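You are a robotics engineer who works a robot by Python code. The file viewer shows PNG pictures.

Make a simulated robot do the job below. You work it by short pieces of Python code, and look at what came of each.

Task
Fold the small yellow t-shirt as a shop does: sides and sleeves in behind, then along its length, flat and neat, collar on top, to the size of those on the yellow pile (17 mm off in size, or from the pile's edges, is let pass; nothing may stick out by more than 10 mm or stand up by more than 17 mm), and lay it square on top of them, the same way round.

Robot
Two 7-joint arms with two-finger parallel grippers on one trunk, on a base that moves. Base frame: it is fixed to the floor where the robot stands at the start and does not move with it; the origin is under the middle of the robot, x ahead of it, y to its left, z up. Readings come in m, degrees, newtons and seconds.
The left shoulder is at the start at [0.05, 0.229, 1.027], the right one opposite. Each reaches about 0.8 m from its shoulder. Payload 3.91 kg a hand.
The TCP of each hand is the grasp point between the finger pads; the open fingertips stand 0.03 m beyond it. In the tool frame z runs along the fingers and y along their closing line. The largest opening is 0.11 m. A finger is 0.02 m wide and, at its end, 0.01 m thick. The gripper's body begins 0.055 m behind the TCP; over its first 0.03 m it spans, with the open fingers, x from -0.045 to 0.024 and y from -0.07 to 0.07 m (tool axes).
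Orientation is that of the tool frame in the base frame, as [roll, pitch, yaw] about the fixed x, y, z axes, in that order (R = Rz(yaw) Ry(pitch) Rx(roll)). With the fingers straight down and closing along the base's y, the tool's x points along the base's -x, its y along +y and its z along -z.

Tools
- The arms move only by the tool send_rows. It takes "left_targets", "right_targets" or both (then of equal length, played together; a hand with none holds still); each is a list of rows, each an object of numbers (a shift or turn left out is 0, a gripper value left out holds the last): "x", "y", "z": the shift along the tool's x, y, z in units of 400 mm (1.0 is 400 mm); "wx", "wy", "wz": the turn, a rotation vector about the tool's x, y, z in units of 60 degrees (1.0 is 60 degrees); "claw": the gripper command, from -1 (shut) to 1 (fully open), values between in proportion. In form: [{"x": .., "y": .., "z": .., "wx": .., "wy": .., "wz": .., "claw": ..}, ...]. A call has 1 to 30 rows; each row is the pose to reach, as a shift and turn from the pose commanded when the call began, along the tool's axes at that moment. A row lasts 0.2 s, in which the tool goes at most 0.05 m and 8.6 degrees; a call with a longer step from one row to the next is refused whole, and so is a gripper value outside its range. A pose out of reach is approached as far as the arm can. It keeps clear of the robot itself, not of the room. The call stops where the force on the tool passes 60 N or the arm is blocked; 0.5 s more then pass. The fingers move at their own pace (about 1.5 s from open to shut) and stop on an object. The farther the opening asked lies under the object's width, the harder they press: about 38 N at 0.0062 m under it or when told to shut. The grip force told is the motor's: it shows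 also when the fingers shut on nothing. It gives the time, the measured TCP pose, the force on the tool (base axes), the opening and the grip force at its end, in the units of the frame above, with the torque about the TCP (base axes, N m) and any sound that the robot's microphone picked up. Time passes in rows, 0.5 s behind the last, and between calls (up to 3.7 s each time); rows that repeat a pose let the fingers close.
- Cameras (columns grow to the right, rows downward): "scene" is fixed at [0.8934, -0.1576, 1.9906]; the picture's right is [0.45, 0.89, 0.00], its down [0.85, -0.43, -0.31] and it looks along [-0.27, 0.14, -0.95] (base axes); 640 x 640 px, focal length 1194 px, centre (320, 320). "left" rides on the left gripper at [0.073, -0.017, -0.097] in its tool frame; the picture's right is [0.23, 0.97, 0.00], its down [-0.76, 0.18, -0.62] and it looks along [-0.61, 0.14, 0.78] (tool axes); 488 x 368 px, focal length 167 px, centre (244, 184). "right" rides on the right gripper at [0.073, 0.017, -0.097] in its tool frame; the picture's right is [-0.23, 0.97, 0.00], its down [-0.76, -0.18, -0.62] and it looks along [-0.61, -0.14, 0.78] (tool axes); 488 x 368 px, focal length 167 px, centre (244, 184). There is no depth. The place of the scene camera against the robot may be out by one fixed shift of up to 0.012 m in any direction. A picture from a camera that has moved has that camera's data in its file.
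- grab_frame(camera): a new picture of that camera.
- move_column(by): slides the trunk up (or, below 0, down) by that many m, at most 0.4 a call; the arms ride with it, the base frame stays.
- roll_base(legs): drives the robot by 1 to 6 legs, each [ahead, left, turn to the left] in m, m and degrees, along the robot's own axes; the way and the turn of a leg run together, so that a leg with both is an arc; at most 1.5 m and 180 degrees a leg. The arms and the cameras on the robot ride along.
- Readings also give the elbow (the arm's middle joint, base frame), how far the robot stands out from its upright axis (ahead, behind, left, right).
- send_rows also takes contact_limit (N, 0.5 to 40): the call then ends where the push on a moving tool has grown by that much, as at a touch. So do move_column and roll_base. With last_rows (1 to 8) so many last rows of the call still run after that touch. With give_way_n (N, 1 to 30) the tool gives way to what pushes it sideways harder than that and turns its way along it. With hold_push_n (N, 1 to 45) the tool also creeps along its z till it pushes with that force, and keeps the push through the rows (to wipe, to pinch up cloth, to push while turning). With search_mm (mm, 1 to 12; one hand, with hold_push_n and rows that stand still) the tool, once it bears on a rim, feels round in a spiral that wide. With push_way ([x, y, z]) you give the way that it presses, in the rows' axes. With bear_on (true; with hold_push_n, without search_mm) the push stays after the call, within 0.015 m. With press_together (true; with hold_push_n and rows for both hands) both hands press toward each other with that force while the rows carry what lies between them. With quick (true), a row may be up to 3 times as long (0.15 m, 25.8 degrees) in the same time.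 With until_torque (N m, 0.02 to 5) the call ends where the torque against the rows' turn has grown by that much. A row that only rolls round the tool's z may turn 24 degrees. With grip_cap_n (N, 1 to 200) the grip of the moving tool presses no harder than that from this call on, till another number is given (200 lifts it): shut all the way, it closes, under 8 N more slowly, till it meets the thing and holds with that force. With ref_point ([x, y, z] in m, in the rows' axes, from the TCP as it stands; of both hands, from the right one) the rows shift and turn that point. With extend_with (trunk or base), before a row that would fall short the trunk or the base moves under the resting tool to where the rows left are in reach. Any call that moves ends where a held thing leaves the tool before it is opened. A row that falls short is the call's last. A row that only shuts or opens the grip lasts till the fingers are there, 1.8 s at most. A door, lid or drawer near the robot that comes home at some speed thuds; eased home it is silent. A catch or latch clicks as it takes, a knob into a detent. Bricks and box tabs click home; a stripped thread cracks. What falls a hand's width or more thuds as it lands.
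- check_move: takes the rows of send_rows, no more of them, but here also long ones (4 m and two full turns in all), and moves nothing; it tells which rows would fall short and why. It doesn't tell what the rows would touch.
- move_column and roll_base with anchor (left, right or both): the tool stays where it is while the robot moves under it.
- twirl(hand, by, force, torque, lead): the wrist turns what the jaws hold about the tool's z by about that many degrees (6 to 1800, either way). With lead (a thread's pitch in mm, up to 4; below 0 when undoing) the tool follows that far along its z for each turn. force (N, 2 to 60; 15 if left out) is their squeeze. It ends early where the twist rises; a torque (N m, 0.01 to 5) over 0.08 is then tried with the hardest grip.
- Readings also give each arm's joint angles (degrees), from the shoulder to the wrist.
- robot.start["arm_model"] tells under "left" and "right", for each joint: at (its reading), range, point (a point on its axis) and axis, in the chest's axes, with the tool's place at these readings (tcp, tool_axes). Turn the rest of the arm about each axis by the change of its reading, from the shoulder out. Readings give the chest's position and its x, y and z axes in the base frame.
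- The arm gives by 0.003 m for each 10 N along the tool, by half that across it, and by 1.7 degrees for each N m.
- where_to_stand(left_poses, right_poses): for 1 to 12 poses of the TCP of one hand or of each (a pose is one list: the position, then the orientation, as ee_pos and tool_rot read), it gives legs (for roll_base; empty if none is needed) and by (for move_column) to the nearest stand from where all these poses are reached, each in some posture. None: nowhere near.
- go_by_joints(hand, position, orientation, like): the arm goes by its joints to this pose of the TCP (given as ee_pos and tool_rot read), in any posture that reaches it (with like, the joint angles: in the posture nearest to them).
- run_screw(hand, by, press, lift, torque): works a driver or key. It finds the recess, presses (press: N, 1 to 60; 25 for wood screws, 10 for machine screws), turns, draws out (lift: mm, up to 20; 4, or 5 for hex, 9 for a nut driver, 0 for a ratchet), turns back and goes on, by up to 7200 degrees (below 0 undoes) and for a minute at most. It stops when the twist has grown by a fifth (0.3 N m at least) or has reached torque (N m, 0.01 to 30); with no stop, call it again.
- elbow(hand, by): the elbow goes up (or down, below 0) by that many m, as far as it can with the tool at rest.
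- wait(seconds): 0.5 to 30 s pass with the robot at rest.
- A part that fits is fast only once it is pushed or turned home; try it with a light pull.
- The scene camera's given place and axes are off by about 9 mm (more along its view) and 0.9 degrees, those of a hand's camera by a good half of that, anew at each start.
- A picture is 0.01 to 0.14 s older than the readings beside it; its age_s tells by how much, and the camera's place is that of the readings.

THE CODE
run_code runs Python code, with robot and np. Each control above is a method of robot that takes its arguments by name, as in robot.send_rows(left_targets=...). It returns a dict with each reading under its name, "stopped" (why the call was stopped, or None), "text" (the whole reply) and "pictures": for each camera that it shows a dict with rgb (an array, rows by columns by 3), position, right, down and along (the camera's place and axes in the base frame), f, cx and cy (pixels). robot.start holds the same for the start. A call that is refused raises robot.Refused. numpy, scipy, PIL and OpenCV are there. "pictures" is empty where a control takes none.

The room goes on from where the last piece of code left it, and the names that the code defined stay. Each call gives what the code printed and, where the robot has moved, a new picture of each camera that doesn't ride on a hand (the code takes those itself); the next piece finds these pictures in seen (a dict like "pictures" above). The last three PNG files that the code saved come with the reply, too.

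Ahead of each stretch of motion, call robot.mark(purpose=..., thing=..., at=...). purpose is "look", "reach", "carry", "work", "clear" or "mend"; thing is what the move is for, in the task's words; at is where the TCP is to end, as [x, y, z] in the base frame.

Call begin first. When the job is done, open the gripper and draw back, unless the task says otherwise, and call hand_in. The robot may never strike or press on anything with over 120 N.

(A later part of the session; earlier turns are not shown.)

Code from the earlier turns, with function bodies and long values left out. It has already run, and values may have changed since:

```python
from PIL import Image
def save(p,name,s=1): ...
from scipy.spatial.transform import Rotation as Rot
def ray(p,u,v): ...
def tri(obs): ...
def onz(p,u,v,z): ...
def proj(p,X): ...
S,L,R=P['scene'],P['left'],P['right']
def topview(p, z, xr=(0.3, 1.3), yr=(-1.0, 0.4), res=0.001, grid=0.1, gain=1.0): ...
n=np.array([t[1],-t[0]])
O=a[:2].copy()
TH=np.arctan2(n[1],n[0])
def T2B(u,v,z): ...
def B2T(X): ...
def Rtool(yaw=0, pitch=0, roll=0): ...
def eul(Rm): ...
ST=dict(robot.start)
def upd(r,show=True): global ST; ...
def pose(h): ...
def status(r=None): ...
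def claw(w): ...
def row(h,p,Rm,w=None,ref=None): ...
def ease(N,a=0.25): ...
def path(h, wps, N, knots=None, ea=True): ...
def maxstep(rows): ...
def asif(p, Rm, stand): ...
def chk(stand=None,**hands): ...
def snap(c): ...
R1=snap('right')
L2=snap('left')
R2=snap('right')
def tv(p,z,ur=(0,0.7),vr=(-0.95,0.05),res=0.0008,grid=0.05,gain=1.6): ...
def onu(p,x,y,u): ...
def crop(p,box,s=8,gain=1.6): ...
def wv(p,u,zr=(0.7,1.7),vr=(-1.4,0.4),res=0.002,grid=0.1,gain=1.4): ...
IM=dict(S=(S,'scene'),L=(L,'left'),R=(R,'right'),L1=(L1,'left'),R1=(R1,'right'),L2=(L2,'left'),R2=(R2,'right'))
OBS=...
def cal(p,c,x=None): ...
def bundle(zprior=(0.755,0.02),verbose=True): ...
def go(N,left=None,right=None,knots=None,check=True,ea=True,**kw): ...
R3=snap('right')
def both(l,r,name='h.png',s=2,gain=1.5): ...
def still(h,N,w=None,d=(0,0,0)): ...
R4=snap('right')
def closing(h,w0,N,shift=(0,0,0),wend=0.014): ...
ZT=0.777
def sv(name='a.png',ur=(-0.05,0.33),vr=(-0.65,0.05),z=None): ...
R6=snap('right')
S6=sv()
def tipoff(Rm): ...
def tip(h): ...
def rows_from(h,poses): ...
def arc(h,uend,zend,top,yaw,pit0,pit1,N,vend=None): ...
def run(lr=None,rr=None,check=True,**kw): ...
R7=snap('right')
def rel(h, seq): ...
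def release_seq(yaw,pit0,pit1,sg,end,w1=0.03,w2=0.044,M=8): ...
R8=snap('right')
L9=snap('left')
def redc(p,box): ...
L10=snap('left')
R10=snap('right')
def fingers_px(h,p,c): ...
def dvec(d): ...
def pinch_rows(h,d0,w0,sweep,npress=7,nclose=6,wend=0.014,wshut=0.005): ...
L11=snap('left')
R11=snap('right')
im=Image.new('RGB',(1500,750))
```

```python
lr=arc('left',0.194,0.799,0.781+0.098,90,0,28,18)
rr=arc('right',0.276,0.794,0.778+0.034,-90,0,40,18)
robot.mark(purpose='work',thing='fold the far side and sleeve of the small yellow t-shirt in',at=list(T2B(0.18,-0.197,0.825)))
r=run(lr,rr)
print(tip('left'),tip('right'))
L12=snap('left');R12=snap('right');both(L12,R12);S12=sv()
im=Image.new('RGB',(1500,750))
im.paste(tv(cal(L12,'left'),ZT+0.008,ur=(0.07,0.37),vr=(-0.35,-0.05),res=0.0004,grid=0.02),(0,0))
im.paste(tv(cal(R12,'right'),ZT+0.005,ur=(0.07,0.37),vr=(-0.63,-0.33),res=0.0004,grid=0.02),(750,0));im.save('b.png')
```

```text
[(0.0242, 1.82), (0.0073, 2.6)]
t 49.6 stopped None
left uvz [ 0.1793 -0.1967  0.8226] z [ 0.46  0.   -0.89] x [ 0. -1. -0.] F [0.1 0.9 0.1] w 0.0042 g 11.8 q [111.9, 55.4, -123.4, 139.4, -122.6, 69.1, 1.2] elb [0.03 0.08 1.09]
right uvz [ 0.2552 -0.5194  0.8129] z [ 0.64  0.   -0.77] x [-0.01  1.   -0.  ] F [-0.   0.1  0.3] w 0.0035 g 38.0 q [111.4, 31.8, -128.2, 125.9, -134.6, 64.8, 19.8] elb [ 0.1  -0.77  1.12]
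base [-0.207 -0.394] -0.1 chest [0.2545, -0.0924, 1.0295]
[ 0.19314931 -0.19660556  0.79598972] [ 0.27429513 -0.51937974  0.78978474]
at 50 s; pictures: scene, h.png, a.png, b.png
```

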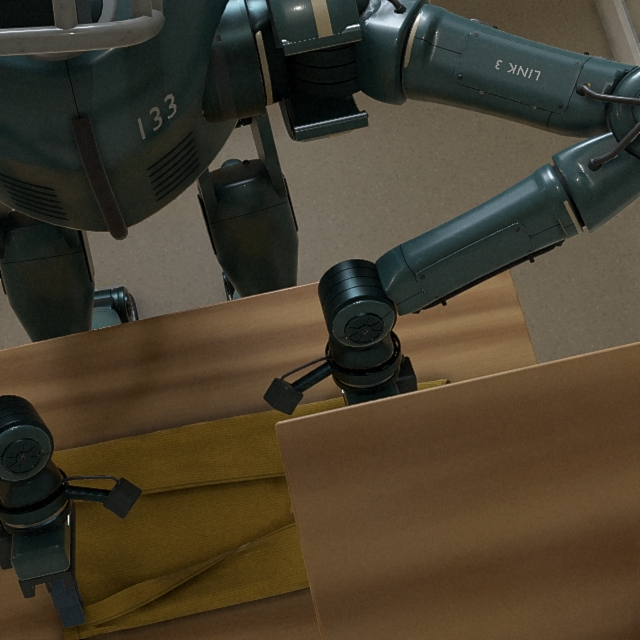

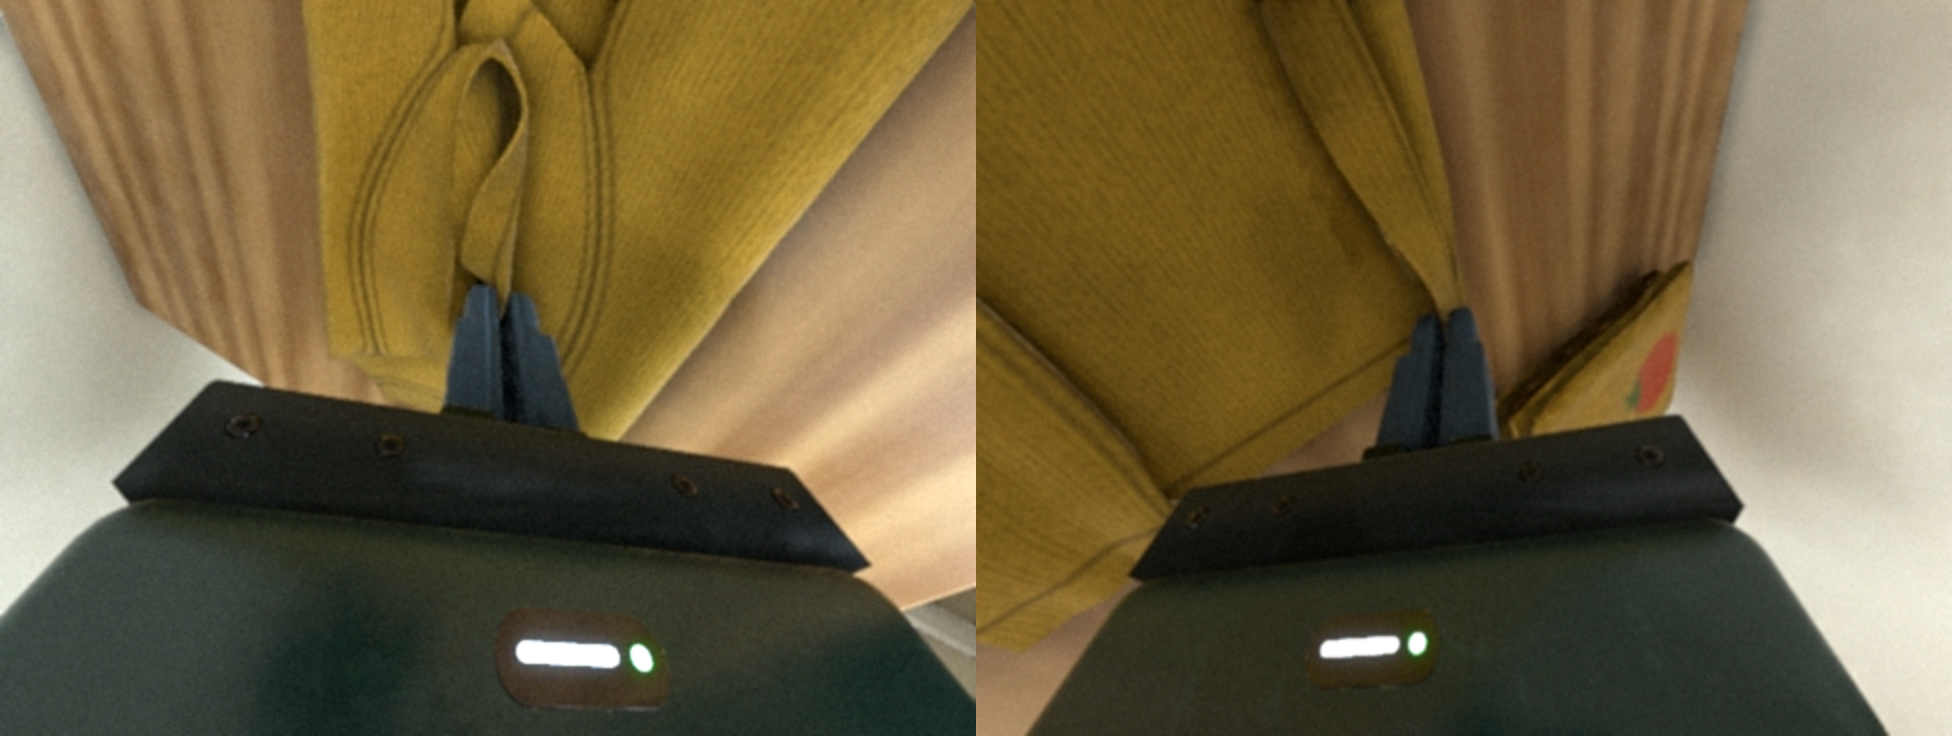

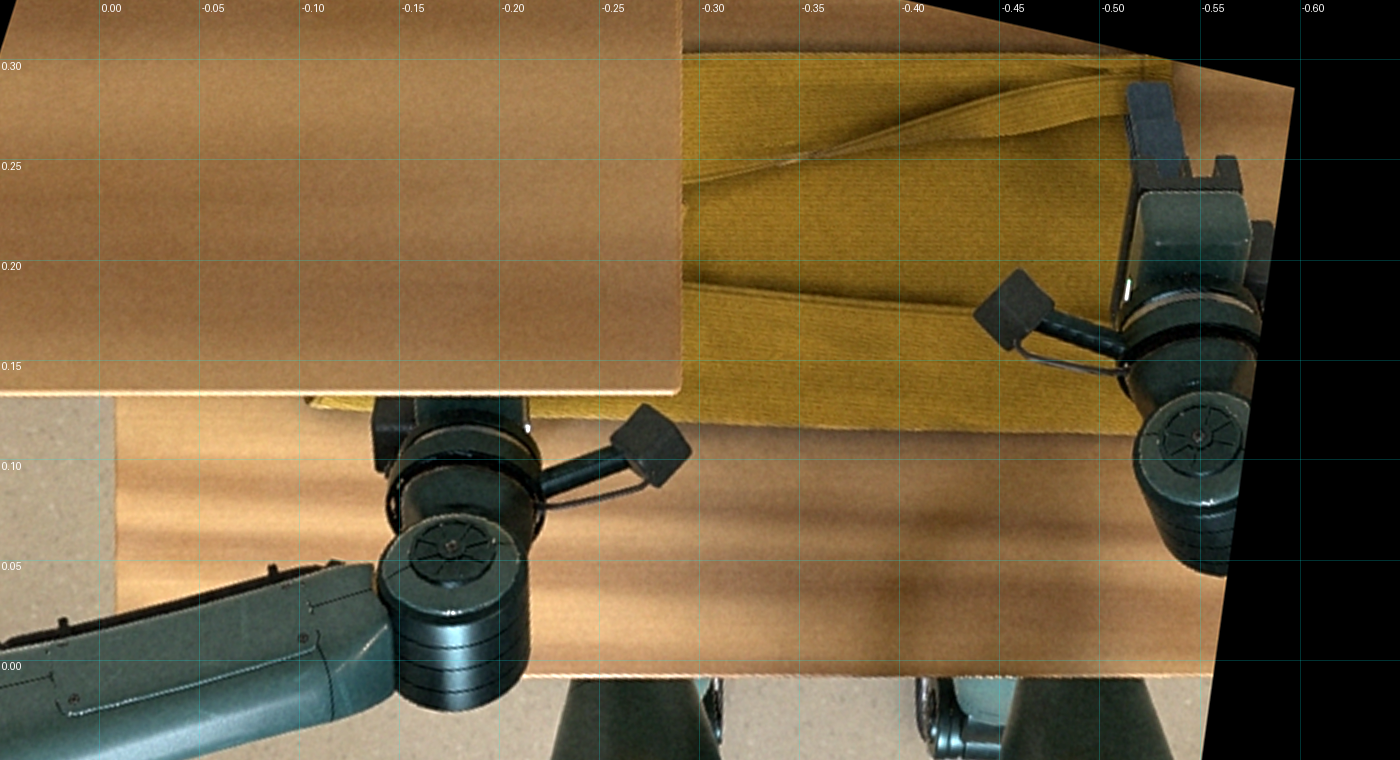

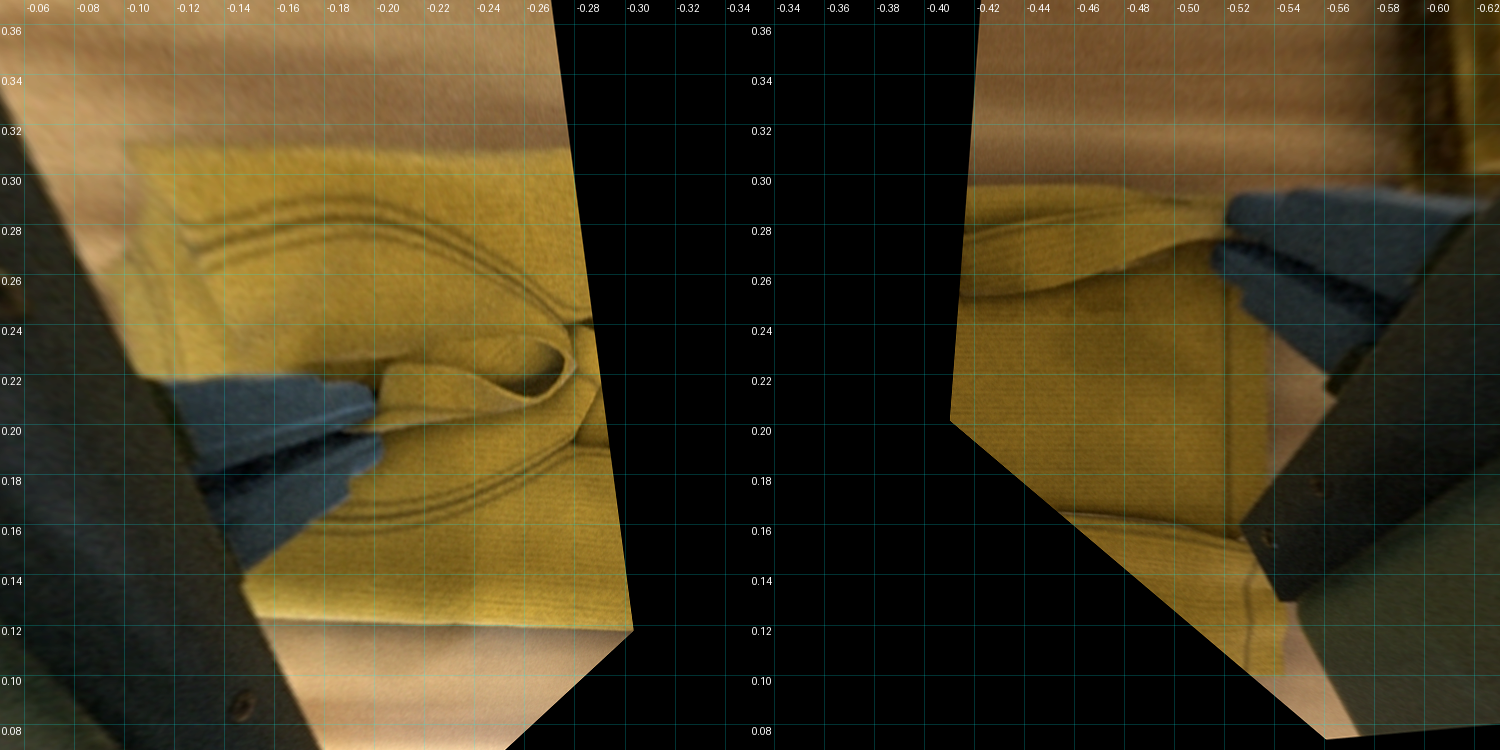

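```python
pre_l=[(-0.003,0,0,None,0),(-0.006,0,0,None,0),(-0.009,0,0,None,0),(-0.009,0,0,None,0)]
pre_r=[(-0.005,0,0,None,0),(-0.010,0,0,None,0),(-0.015,0,0,None,0),(-0.015,0,0,None,0)]
sr=[(a-0.015,b,c,d,e) for a,b,c,d,e in release_seq(-90,40,0,-1,(-0.015,0,0.09),w2=0.032,M=6)]
sl=[(-0.009,0,0.002,Rtool(90,27),0.016),(-0.009,0,0.005,Rtool(90,24),0.024),(-0.009,0,0.009,Rtool(90,20),0.032),(-0.008,0,0.014,Rtool(90,16),0.036),(-0.005,0,0.022,Rtool(89,12),0.036)]
for k in ease(6): sl.append((-0.005+0.055*k,-0.02*k,0.022+0.02*np.sqrt(k),Rtool(89-22*k,12*(1-k)),0.036))
robot.mark(purpose='clear',thing='far flap of the small yellow t-shirt',at=list(T2B(0.229,-0.217,0.865)))
r=run(rel('left',pre_l+sl),rel('right',pre_r+sr))
L13=snap('left');R13=snap('right');both(L13,R13);S13=sv()
im=Image.new('RGB',(1500,750))
im.paste(tv(cal(L13,'left'),ZT+0.008,ur=(0.07,0.37),vr=(-0.35,-0.05),res=0.0004,grid=0.02),(0,0))
im.paste(tv(cal(R13,'right'),ZT+0.005,ur=(0.07,0.37),vr=(-0.63,-0.33),res=0.0004,grid=0.02),(750,0));im.save('b.png')
```

```text
[(0.0127, 5.05), (0.0153, 6.99)]
t 53.7 stopped None
left uvz [ 0.228  -0.2174  0.8643] z [ 0.  0. -1.] x [-0.39 -0.92 -0.  ] F [-0.   0.1 -0.1] w 0.0363 g 0.1 q [113.7, 42.8, -114.7, 109.6, -76.5, 76.9, -51.4] elb [0.07 0.03 1.12]
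right uvz [ 0.2258 -0.5209  0.903 ] z [ 0.    0.01 -1.  ] x [0.01 1.   0.01] F [ 0.3  0.2 -0.4] w 0.0328 g 0.2 q [119.9, 33.5, -115.0, 106.6, -68.0, 76.3, -24.7] elb [ 0.08 -0.78  1.16]
base [-0.207 -0.394] -0.1 chest [0.2547, -0.0925, 1.0287]
at 54 s; pictures: scene, h.png, a.png, b.png
```

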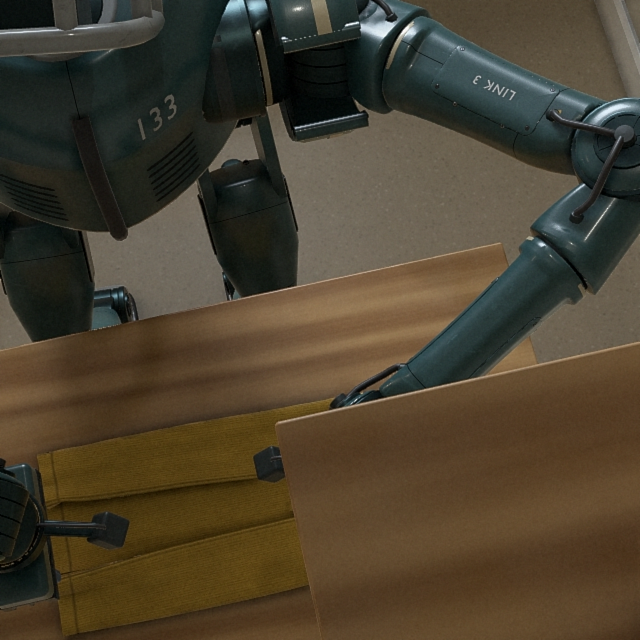

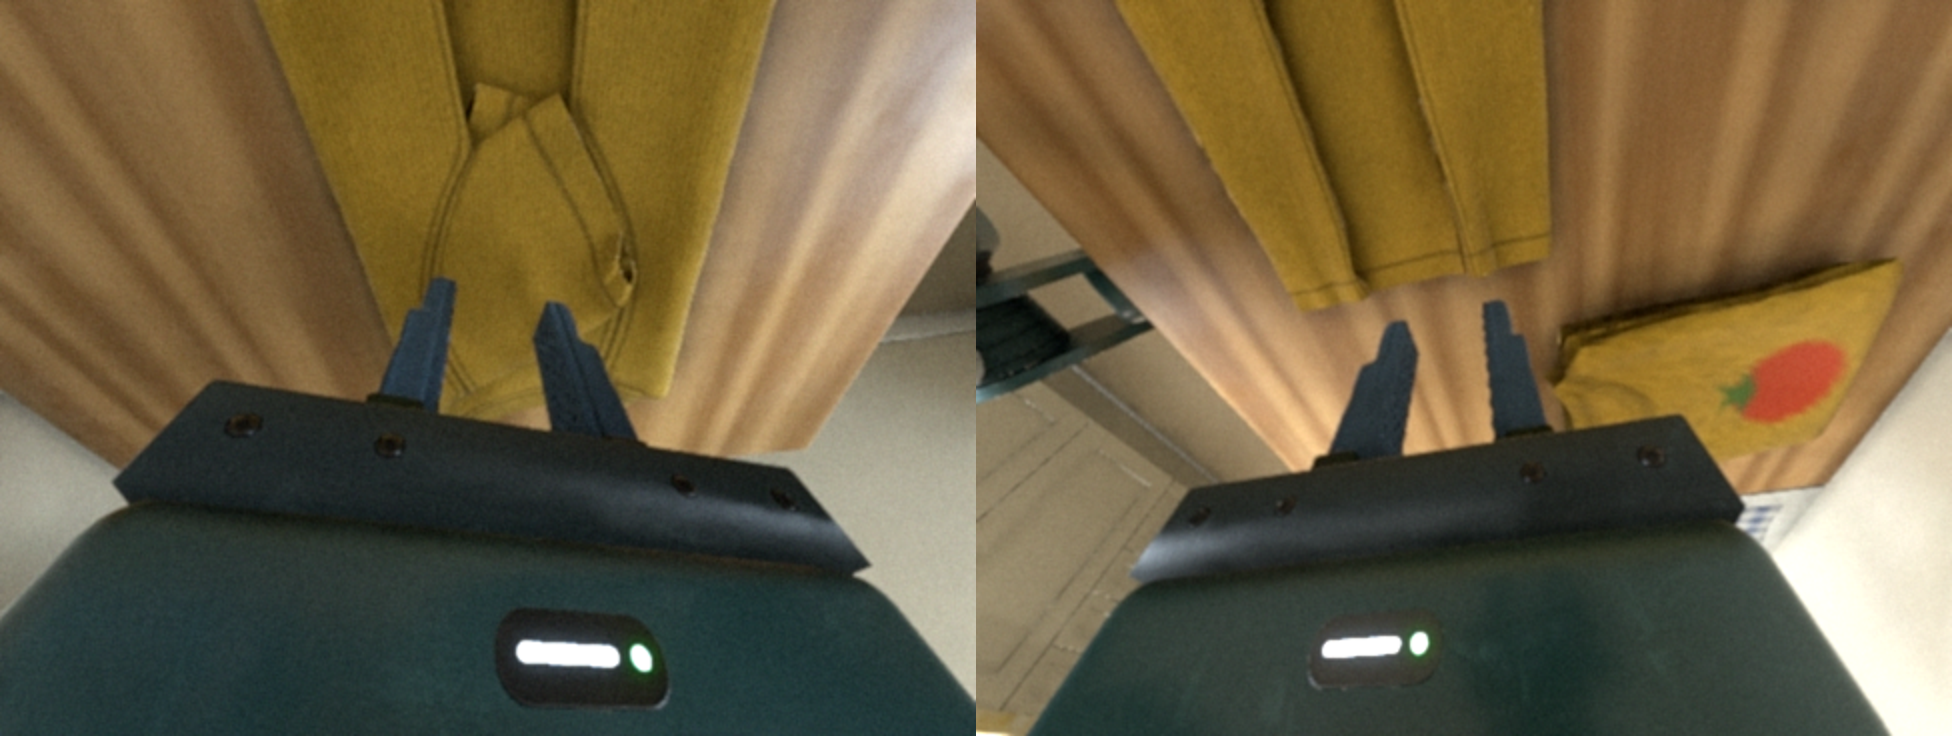

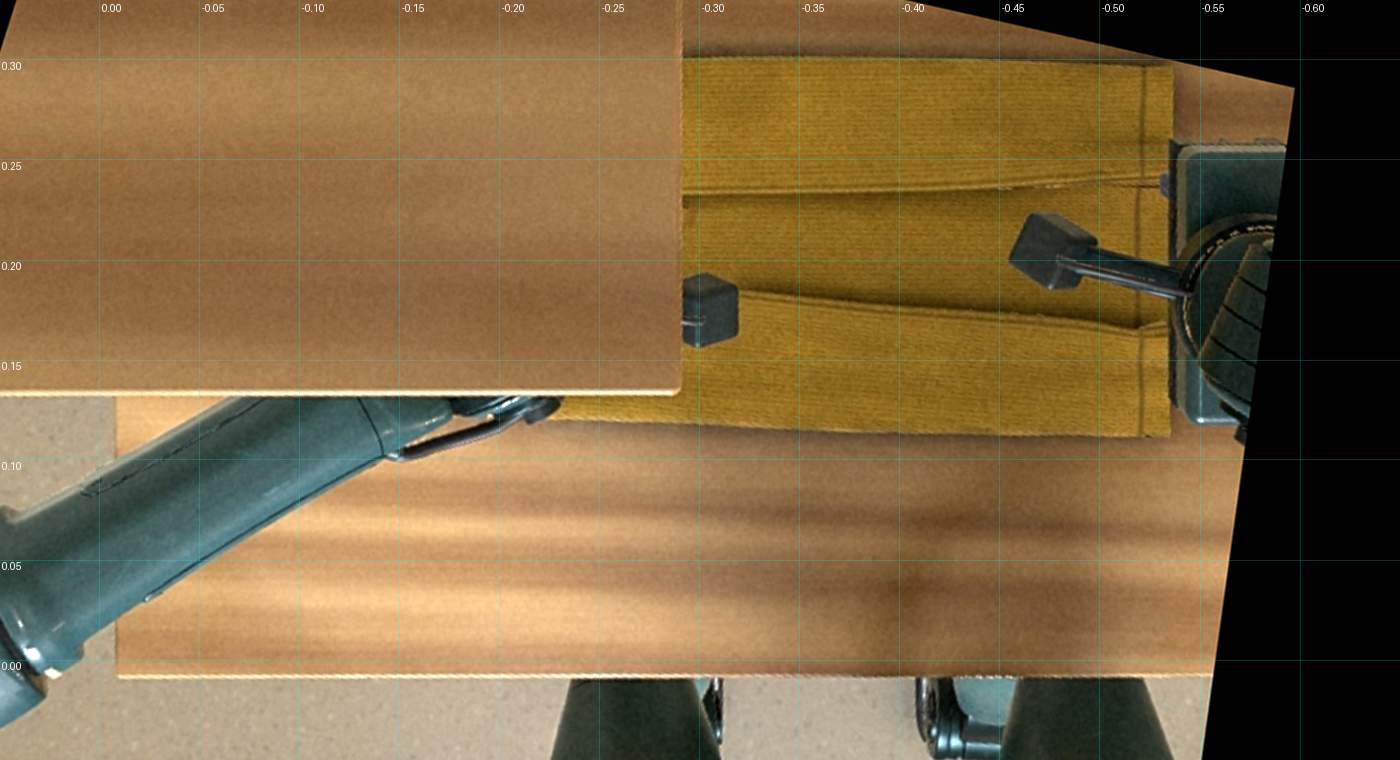

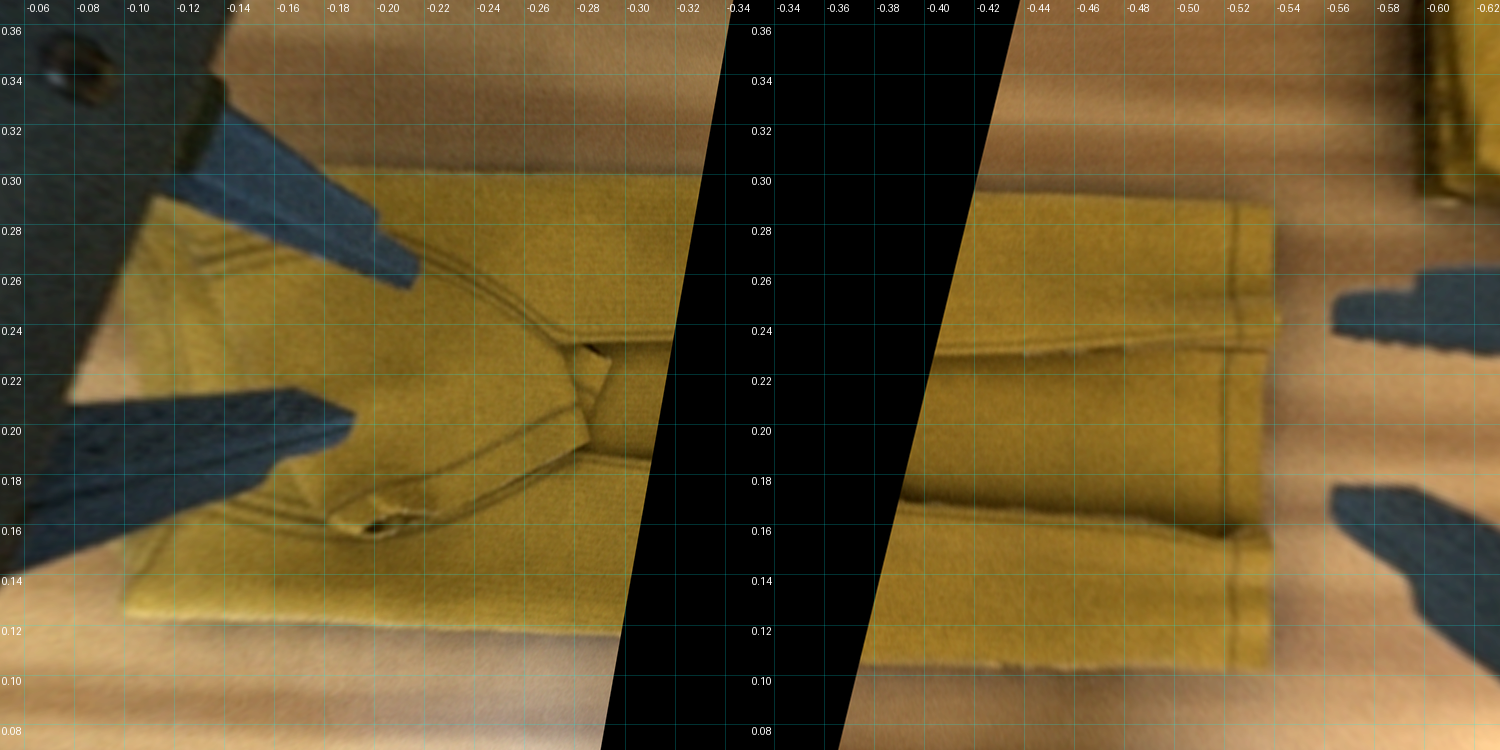

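```python
def RH(yaw,vee=0,lean=0,rot=0):
    # strip along v (rot=0). vee>0: fingers tip toward +u. lean>0: fingers tip toward -v. rot: turn of all about z
    R0=np.diag([-1.,1,-1])
    return (Rot.from_euler('z',TH+np.radians(rot))*Rot.from_euler('x',-lean,degrees=True)*Rot.from_euler('y',-vee,degrees=True)*Rot.from_euler('z',yaw,degrees=True)).as_matrix()@R0
def at(u,v,z,Rm): return (T2B(u,v,z)-tipoff(Rm),Rm)
print(Rot.from_euler('z',-TH).as_matrix()@RH(180,15,20)[:,2])
def short(tx): return tx.replace('with extend_with the robot looks for a place from which the rows are in reach','').replace('(1 is at the shoulder)','')
for nm,(yl,yr,bl,br) in dict(same=(180,-180,16,-4),same2=(180,-180,22,-6),inw=(180,0,25,-15)).items():
    for v in(-0.60,-0.56,-0.52,-0.40,-0.3,-0.26,-0.22):
        l=[at(0.12,-0.25,0.87,RH((67+yl)/2,bl/2)),at(0.10,-0.35,0.87,RH(yl,bl)),at(0.135,v,0.80,RH(yl,bl))]
        rr=[at(0.28,-0.52,0.87,RH((yr-90)/2,br/2)),at(0.3,-0.5,0.87,RH(yr,br)),at(0.275,v,0.80,RH(yr,br))]
        print(nm,v,short(chk(left=l,right=rr)))
print('table leg',B2T(onz(cal(R,'right'),930/3,285/3,0)),B2T(onz(cal(R,'right'),537/3,281/3,0)))
```

```text
[ 0.25881905 -0.33036609 -0.90767337]
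same -0.6 every row is in reach
same -0.56 every row is in reach
same -0.52 every row is in reach
same -0.4 every row is in reach
same -0.3 every row is in reach
same -0.26 every row is in reach
same -0.22 right hand would fall short: row 3 (row 3: joint 2 at its end ; short by 0.014 m and 0.0 degrees; no clear posture reaches the last pose from here; it does with the base 0.0 m ahead and 0.1 to the left; it does with the tool turned by [29.0, -7.0, -2.0] degrees about the base axes; )
same2 -0.6 every row is in reach
same2 -0.56 every row is in reach
same2 -0.52 every row is in reach
same2 -0.4 every row is in reach
same2 -0.3 every row is in reach
same2 -0.26 every row is in reach
same2 -0.22 left hand would fall short: row 3 (row 3: joint 4 at its end ; short by 0.085 m and 0.0 degrees; the last pose is in reach with the trunk moved by -0.1 m; )
right hand would fall short: row 3 (row 3: joint 2 at its end ; short by 0.021 m and 0.0 degrees; no clear posture reaches the last pose from here; it does with the base 0.0 m ahead and 0.1 to the left; it does with the tool turned by [29.0, -7.0, -3.0] degrees about the base axes; )
inw -0.6 every row is in reach
inw -0.56 every row is in reach
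inw -0.52 every row is in reach
inw -0.4 every row is in reach
inw -0.3 every row is in reach
inw -0.26 left hand would fall short: row 3 (row 3: joint 4 at its end ; short by 0.06 m and 0.0 degrees; the last pose is in reach with the trunk moved by 0.05 m; )
right hand would fall short: row 3 (row 3: joint 2 at its end ; short by 0.006 m and 0.0 degrees; no clear posture reaches the last pose from here; it does with the base 0.0 m ahead and 0.1 to the left; it does with the tool turned by [7.0, -13.0, -3.0] degrees about the base axes; )
inw -0.22 left hand would fall short: row 3 (row 3: joint 4 at its end ; short by 0.11 m and 0.0 degrees; the last pose is in reach with the trunk moved by 0.1 m; )
right hand would fall short: row 3 (row 3: joint 2 at its end ; short by 0.05 m and 0.0 degrees; no clear posture reaches the last pose from here; it does with the base 0.071 m ahead and 0.071 to the left and the trunk moved by 0.15; )
table leg [ 0.00851417 -0.02900119  0.        ] [ 0.00656079 -0.87705343  0.        ]
at 54 s; pictures: scene
```

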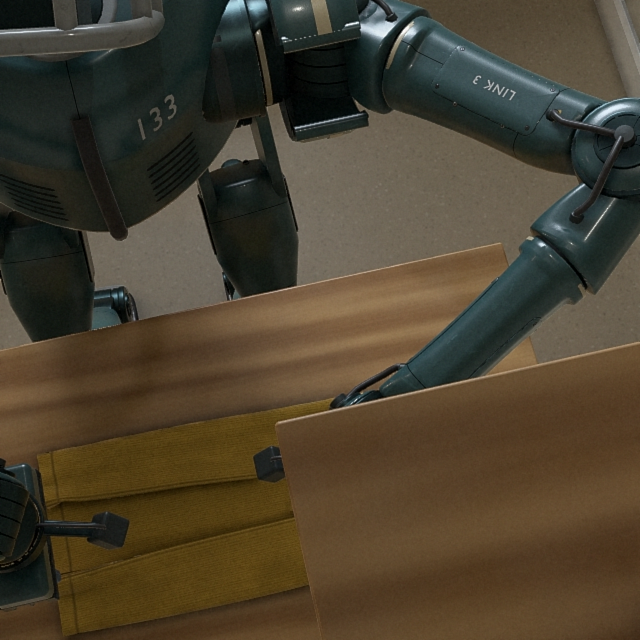

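```python
def pairposes(c,z,rot,lean,half,bl=15,br=-5,yl=180,yr=-180):
    a=np.array([np.cos(np.radians(rot)),np.sin(np.radians(rot))]);c=np.array(c)
    return at(*(c-half*a),z,RH(yl,bl,lean,rot)),at(*(c+half*a),z,RH(yr,br,lean,rot))
lead_l=[at(0.12,-0.25,0.87,RH(123,8)),at(0.10,-0.35,0.87,RH(180,15))];lead_r=[at(0.28,-0.52,0.87,RH(-135,0)),at(0.3,-0.5,0.87,RH(-180,-5))]
def chk2(seq,stand,lead=True):
    l=[s[0] for s in seq];r_=[s[1] for s in seq]
    if stand: l=[asif(*q,stand) for q in l];r_=[asif(*q,stand) for q in r_]
    if lead: l=lead_l+l;r_=lead_r+r_
    return short(chk(left=l,right=r_))
for stand in [(-0.207,-0.60,0),(-0.207,-0.64,0),(-0.207,-0.55,-10),(-0.18,-0.62,0)]:
  for lean in(-45,-60):
    dv=stand[1]+0.394
    seq=[pairposes((0.21,-0.32+dv),0.80,0,5,0.065),pairposes((0.21,-0.45+dv),1.02,0,0,0.065),pairposes((0.22,-0.45+dv),1.04,-42,-20,0.065),pairposes((0.28,-0.67),1.05,-84,lean,0.065),pairposes((0.52,-0.66),1.02,-84,lean,0.065),pairposes((0.42,-0.67),0.92,-84,lean,0.065),pairposes((0.31,-0.68),0.835,-84,lean,0.065),pairposes((0.26,-0.68),0.835,-84,-10,0.065)]
    print(stand,lean,chk2(seq,stand))
crop(S13,(250,230,480,420),5,2.2).save('a.png')
crop(S6,(220,140,420,330),5,2.2).save('b.png')
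```

```text
(-0.207, -0.6, 0) -45 every row is in reach
(-0.207, -0.6, 0) -60 every row is in reach
(-0.207, -0.64, 0) -45 every row is in reach
(-0.207, -0.64, 0) -60 every row is in reach
(-0.207, -0.55, -10) -45 right hand would fall short: row 3 (row 3: joint 2 at its end ; short by 0.006 m and 0.0 degrees; another posture of the arm reaches the last pose; )
(-0.207, -0.55, -10) -60 right hand would fall short: row 3 (row 3: joint 2 at its end ; short by 0.006 m and 0.0 degrees; another posture of the arm reaches the last pose; )
(-0.18, -0.62, 0) -45 every row is in reach
(-0.18, -0.62, 0) -60 right hand would fall short: row 9 (row 9: joint 5, 7 at its end ; short by 0.013 m and 1.0 degrees; another posture of the arm reaches the last pose; )
at 54 s; pictures: scene, a.png, b.png
```

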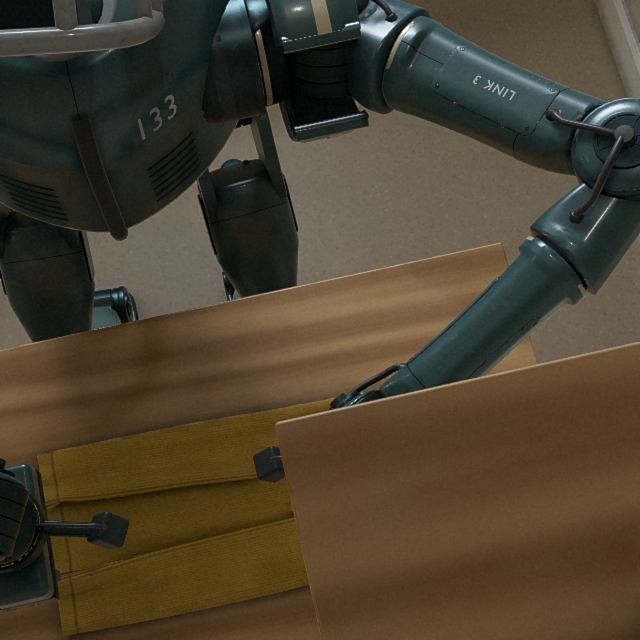

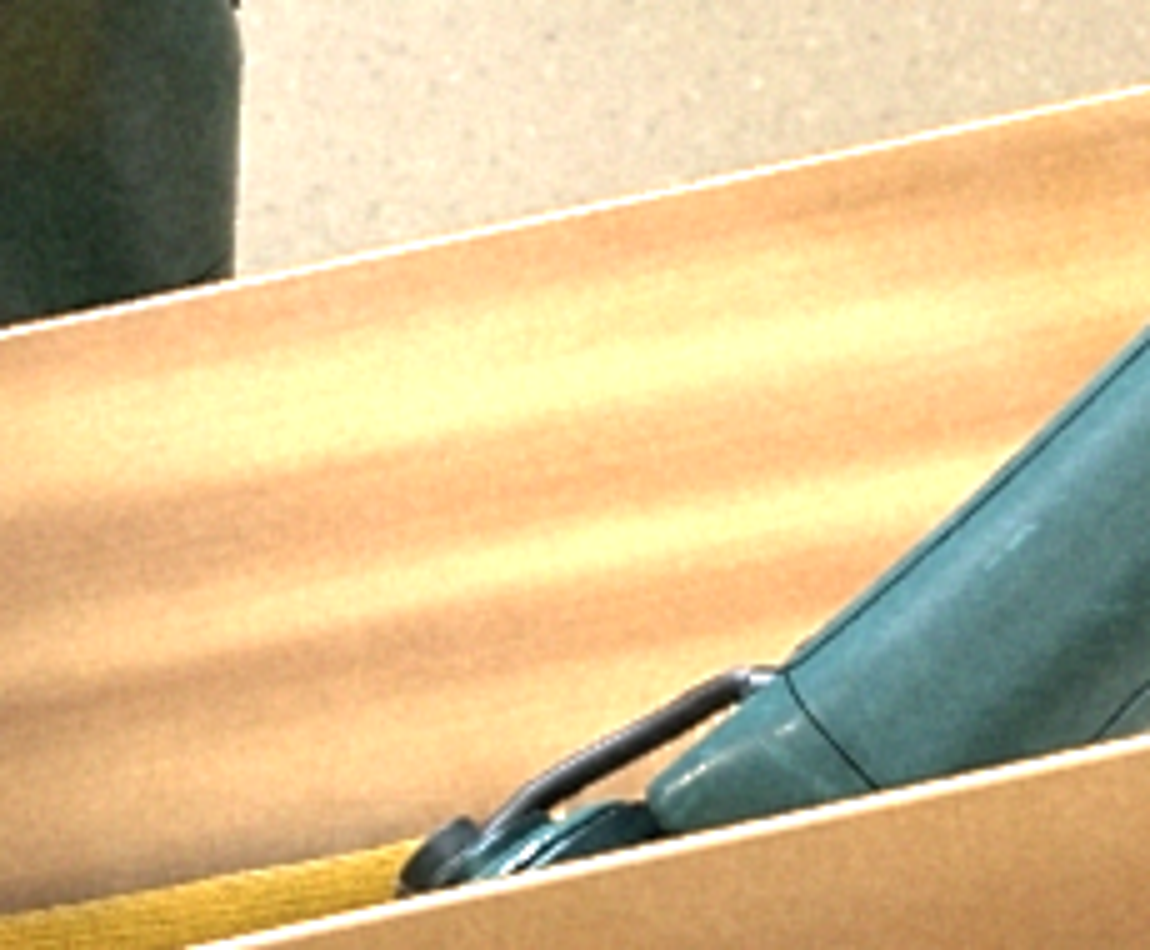

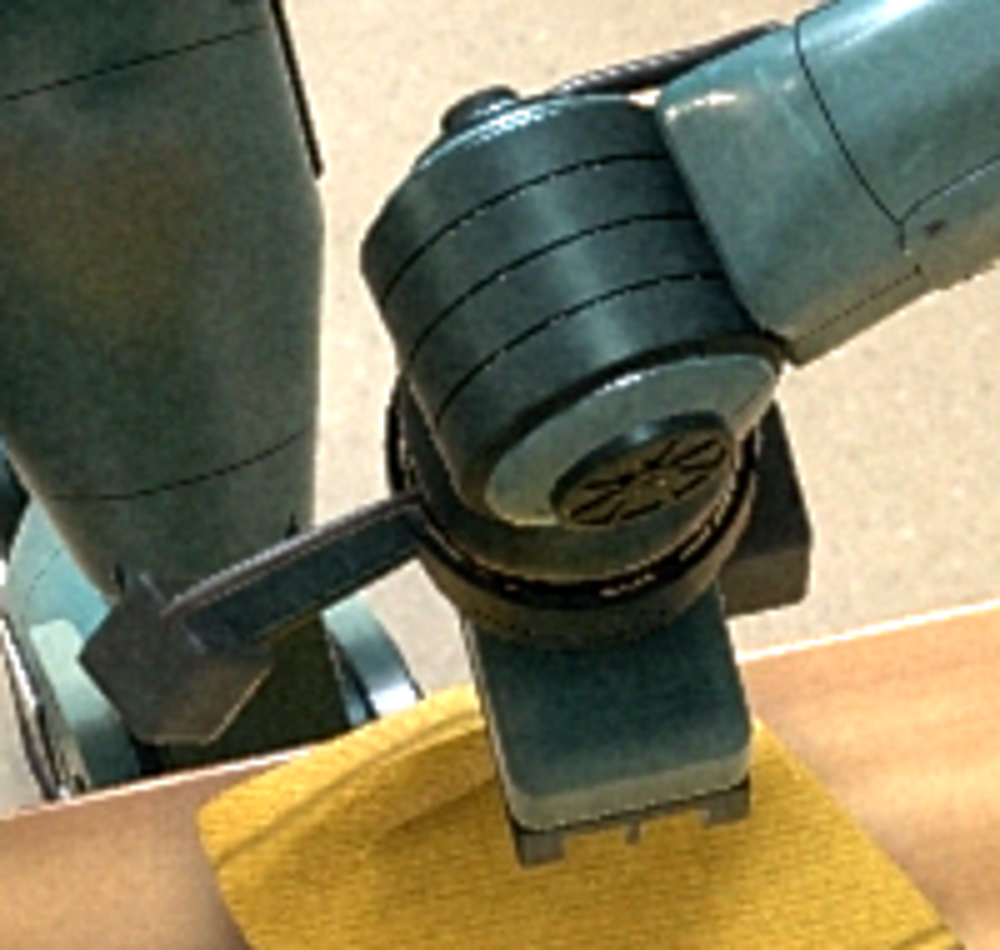

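```python
from scipy.spatial import cKDTree
def boxpts(lo,hi,d=0.008):
    g=[np.linspace(a,b,max(2,int((b-a)/d)+1)) for a,b in zip(lo,hi)];return np.stack(np.meshgrid(*g),-1).reshape(-1,3)
def handpts(h):
    s=-1 if h=='left' else 1
    P_=[boxpts((-0.01,-0.035,-0.055),(0.01,0.035,0.03)),boxpts((-0.046,-0.072,-0.085),(0.026,0.072,-0.055)),boxpts((-0.048,-0.065,-0.125),(0.03,0.065,-0.085)),boxpts((0.06,s*0.017-0.017,-0.122),(0.10,s*0.017+0.017,-0.09)),boxpts((0.03,s*0.01-0.008,-0.135),(0.07,s*0.01+0.008,-0.115))]
    b=boxpts((-0.055,-0.055,-0.245),(0.055,0.055,-0.125));b=b[np.hypot(b[:,0],b[:,1])<0.056];return np.vstack(P_+[b])
HP={h:handpts(h) for h in('left','right')}
def rowpose(h,r_):
    p0,R0=pose(h);return p0+R0@np.array([r_['x'],r_['y'],r_['z']])*0.4,R0@Rot.from_rotvec(np.radians(60*np.array([r_['wx'],r_['wy'],r_['wz']]))).as_matrix()
def clear(lr,rr):
    ds=[];top=0
    for a,b in zip(lr,rr):
        (p,Rm),(q,Rq)=rowpose('left',a),rowpose('right',b)
        A_=HP['left']@Rm.T+p;B_=HP['right']@Rq.T+q
        ds.append(cKDTree(A_).query(B_)[0].min())
        W=np.vstack([A_,B_]);uu=(W[:,:2]-O)@n
        if (uu>0.355).any(): top=max(top,W[uu>0.355,2].max())
    return 'hands apart %.3f, top under shelf %.3f'%(min(ds),top)
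RL=RH(180,12,-4,-1);RR=RH(-180,-2,-4,-1)
pl,_=at(0.137,-0.522,0.803,RL);pr,_=at(0.275,-0.523,0.801,RR)
lr=path('left',[(T2B(0.135,-0.40,0.875),RH(160,10,-3,-1),0.034),(pl,RL,0.034)],20,knots=[0.68,1])
rr=path('right',[(pr,RR,0.034)],15);rr+=[rr[-1]]*5
print(clear(lr,rr))
robot.mark(purpose='reach',thing='hem corners of the small yellow t-shirt',at=list(pl))
r=run(lr,rr)
print(tip('left'),tip('right'))
L14=snap('left');R14=snap('right');both(L14,R14);S14=sv()
im=Image.new('RGB',(1500,750))
im.paste(tv(cal(L14,'left'),ZT+0.005,ur=(0.05,0.35),vr=(-0.67,-0.37),res=0.0004,grid=0.02),(0,0))
im.paste(tv(cal(R14,'right'),ZT+0.005,ur=(0.07,0.37),vr=(-0.67,-0.37),res=0.0004,grid=0.02),(750,0));im.save('b.png')
```

```text
hands apart 0.019, top under shelf 0.978
[(0.0258, 8.27), (0.0072, 7.38)]
t 58.1 stopped None
left uvz [ 0.131  -0.5229  0.8325] z [ 0.21  0.06 -0.98] x [ 0.98 -0.03  0.21] F [0.1 0.5 0.1] w 0.0333 g 0.0 q [117.4, -15.8, -112.4, 95.0, -75.1, 66.3, 102.2] elb [ 0.11 -0.27  1.16]
right uvz [ 0.2763 -0.5248  0.831 ] z [-0.04  0.07 -1.  ] x [ 1.   -0.01 -0.04] F [ 0.4  0.1 -0.3] w 0.0328 g 0.1 q [114.3, 27.7, -125.8, 94.2, -64.2, 64.5, 54.1] elb [ 0.11 -0.75  1.14]
base [-0.207 -0.394] -0.1 chest [0.2547, -0.0924, 1.0292]
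[ 0.13727153 -0.52116599  0.80322009] [ 0.27516254 -0.52283329  0.8010846 ]
at 58 s; pictures: scene, h.png, a.png, b.png
```

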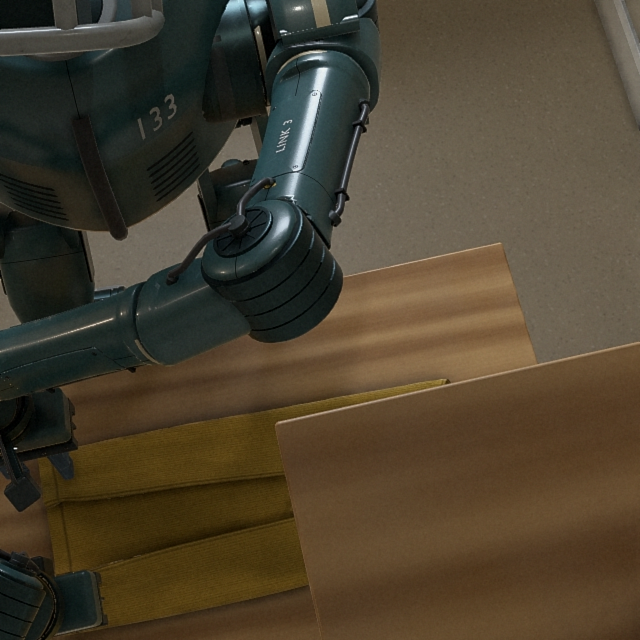

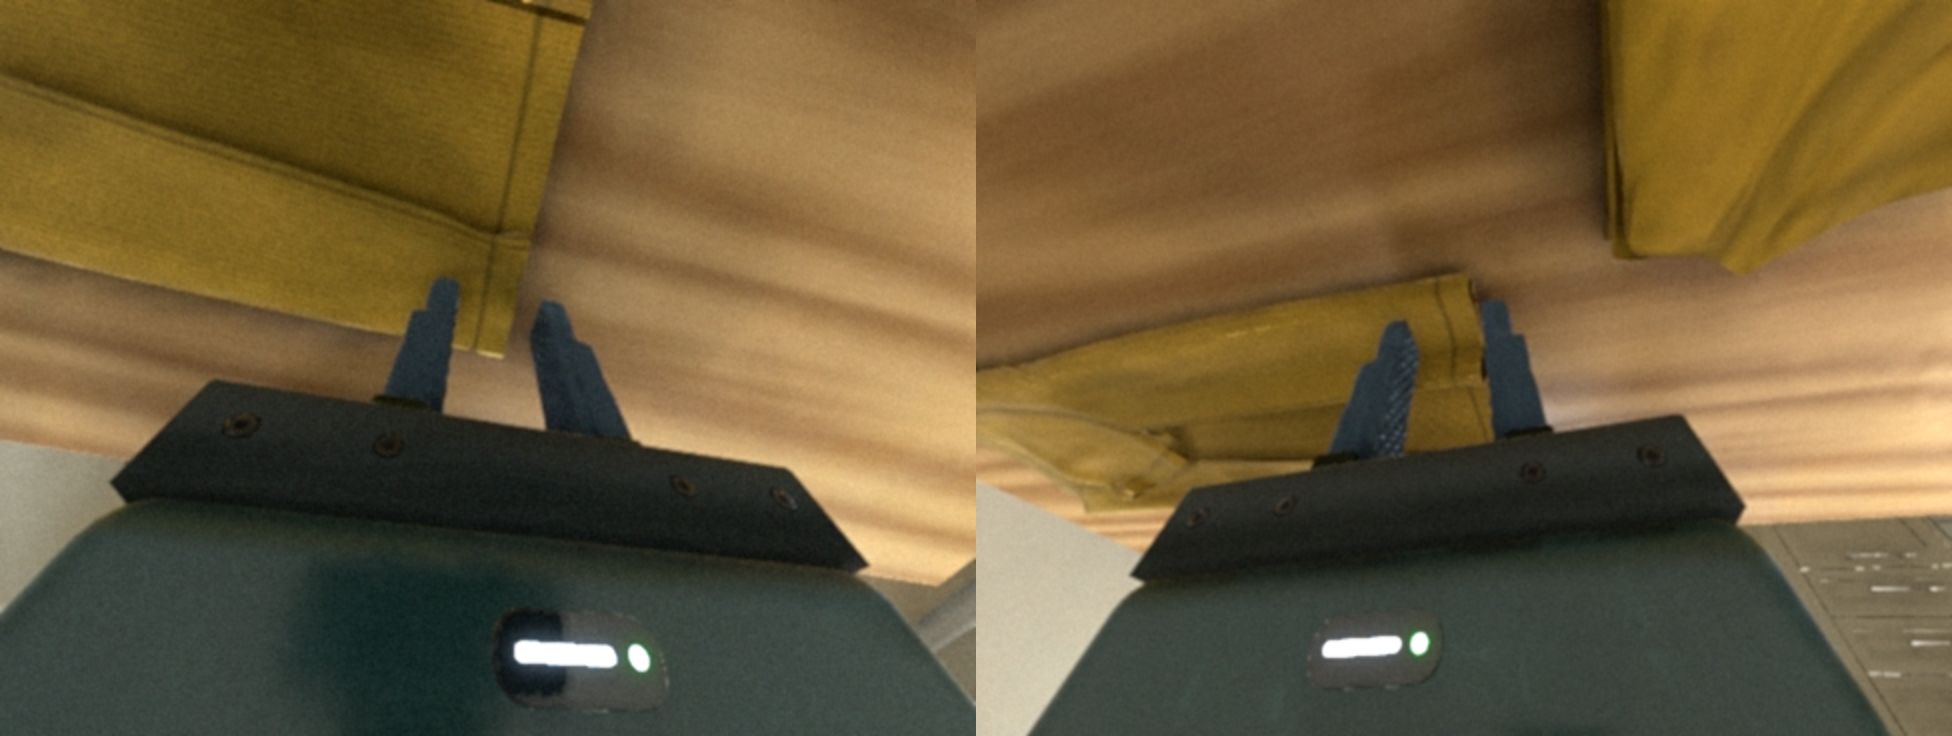

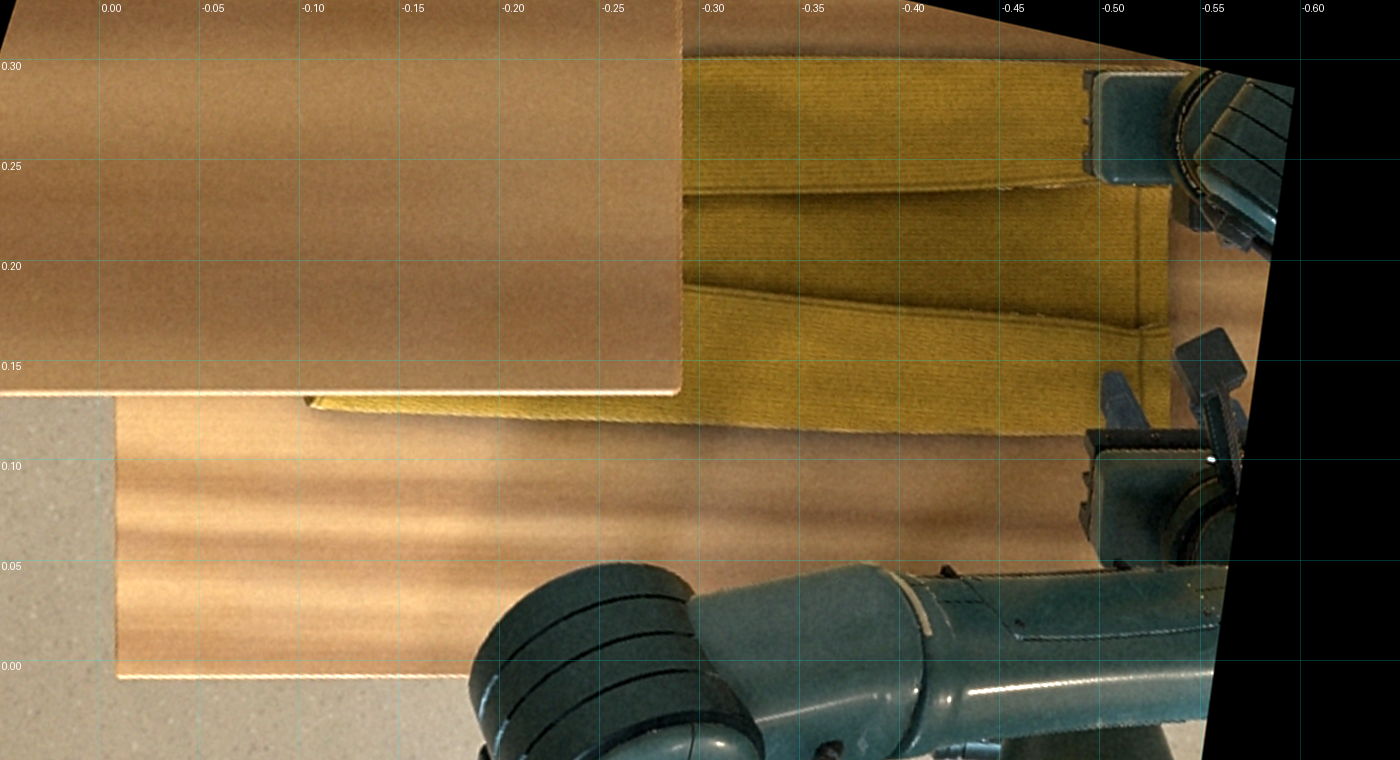

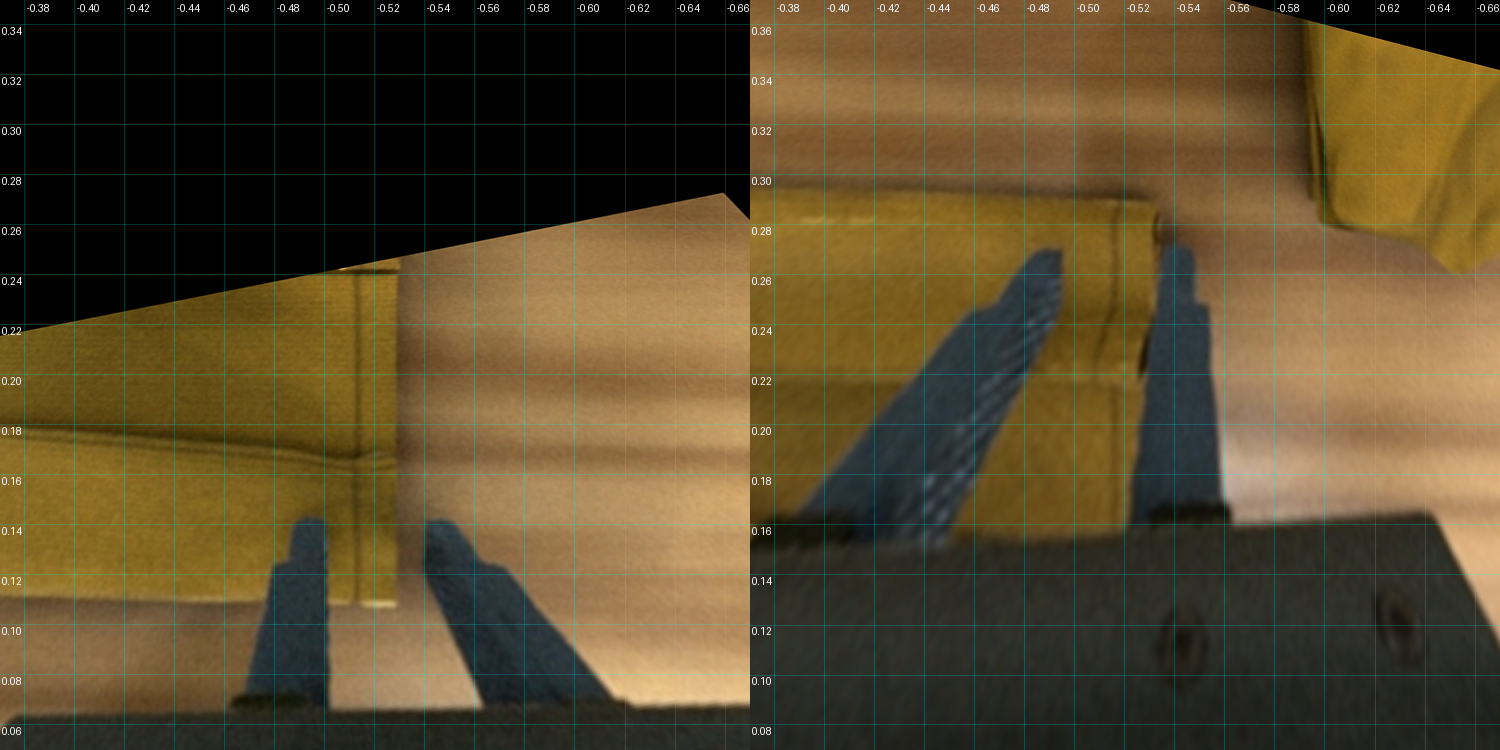

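```python
robot.mark(purpose='work',thing='pinch up the hem of the small yellow t-shirt',at=list(T2B(0.132,-0.506,0.812)))
r=run(pinch_rows('left',(0,0.003,-0.016),0.0335,(0,1,0),npress=8,wend=0.0155,wshut=0.008),pinch_rows('right',(0,-0.001,-0.016),0.033,(0,1,0),npress=8,wend=0.015,wshut=0.008),check=False,hold_push_n=7)
print(tip('left'),tip('right'),ST['left_torque'],ST['right_torque'])
L15=snap('left');R15=snap('right');both(L15,R15);S15=sv()
im=Image.new('RGB',(1600,800));im.paste(crop(L15,(195,90,295,190),8,1.7),(0,0));im.paste(crop(R15,(180,110,280,210),8,1.7),(800,0));im.save('b.png')
```

```text
[(0.0054, 0.0), (0.0053, 0.0)]
t 64.1 stopped None
left uvz [ 0.1323 -0.5078  0.8143] z [ 0.21  0.06 -0.98] x [ 0.98 -0.03  0.21] F [0.3 0.4 7.7] w 0.0042 g 38.1 q [116.2, -14.6, -115.0, 97.6, -77.4, 64.0, 103.7] elb [ 0.12 -0.26  1.15]
right uvz [ 0.2761 -0.5132  0.8096] z [-0.03  0.07 -1.  ] x [ 1.   -0.01 -0.03] F [ 0.3 -0.9  5.6] w 0.004 g 37.8 q [111.5, 25.8, -125.9, 93.4, -66.0, 62.0, 55.6] elb [ 0.12 -0.75  1.12]
base [-0.207 -0.394] -0.1 chest [0.2541, -0.0922, 1.0291]
[ 0.13856953 -0.50590599  0.78502705] [ 0.27512206 -0.51114069  0.77968593] [0.01, 0.0, 0.03] [0.02, 0.05, 0.01]
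at 64 s; pictures: scene, h.png, a.png, b.png
```

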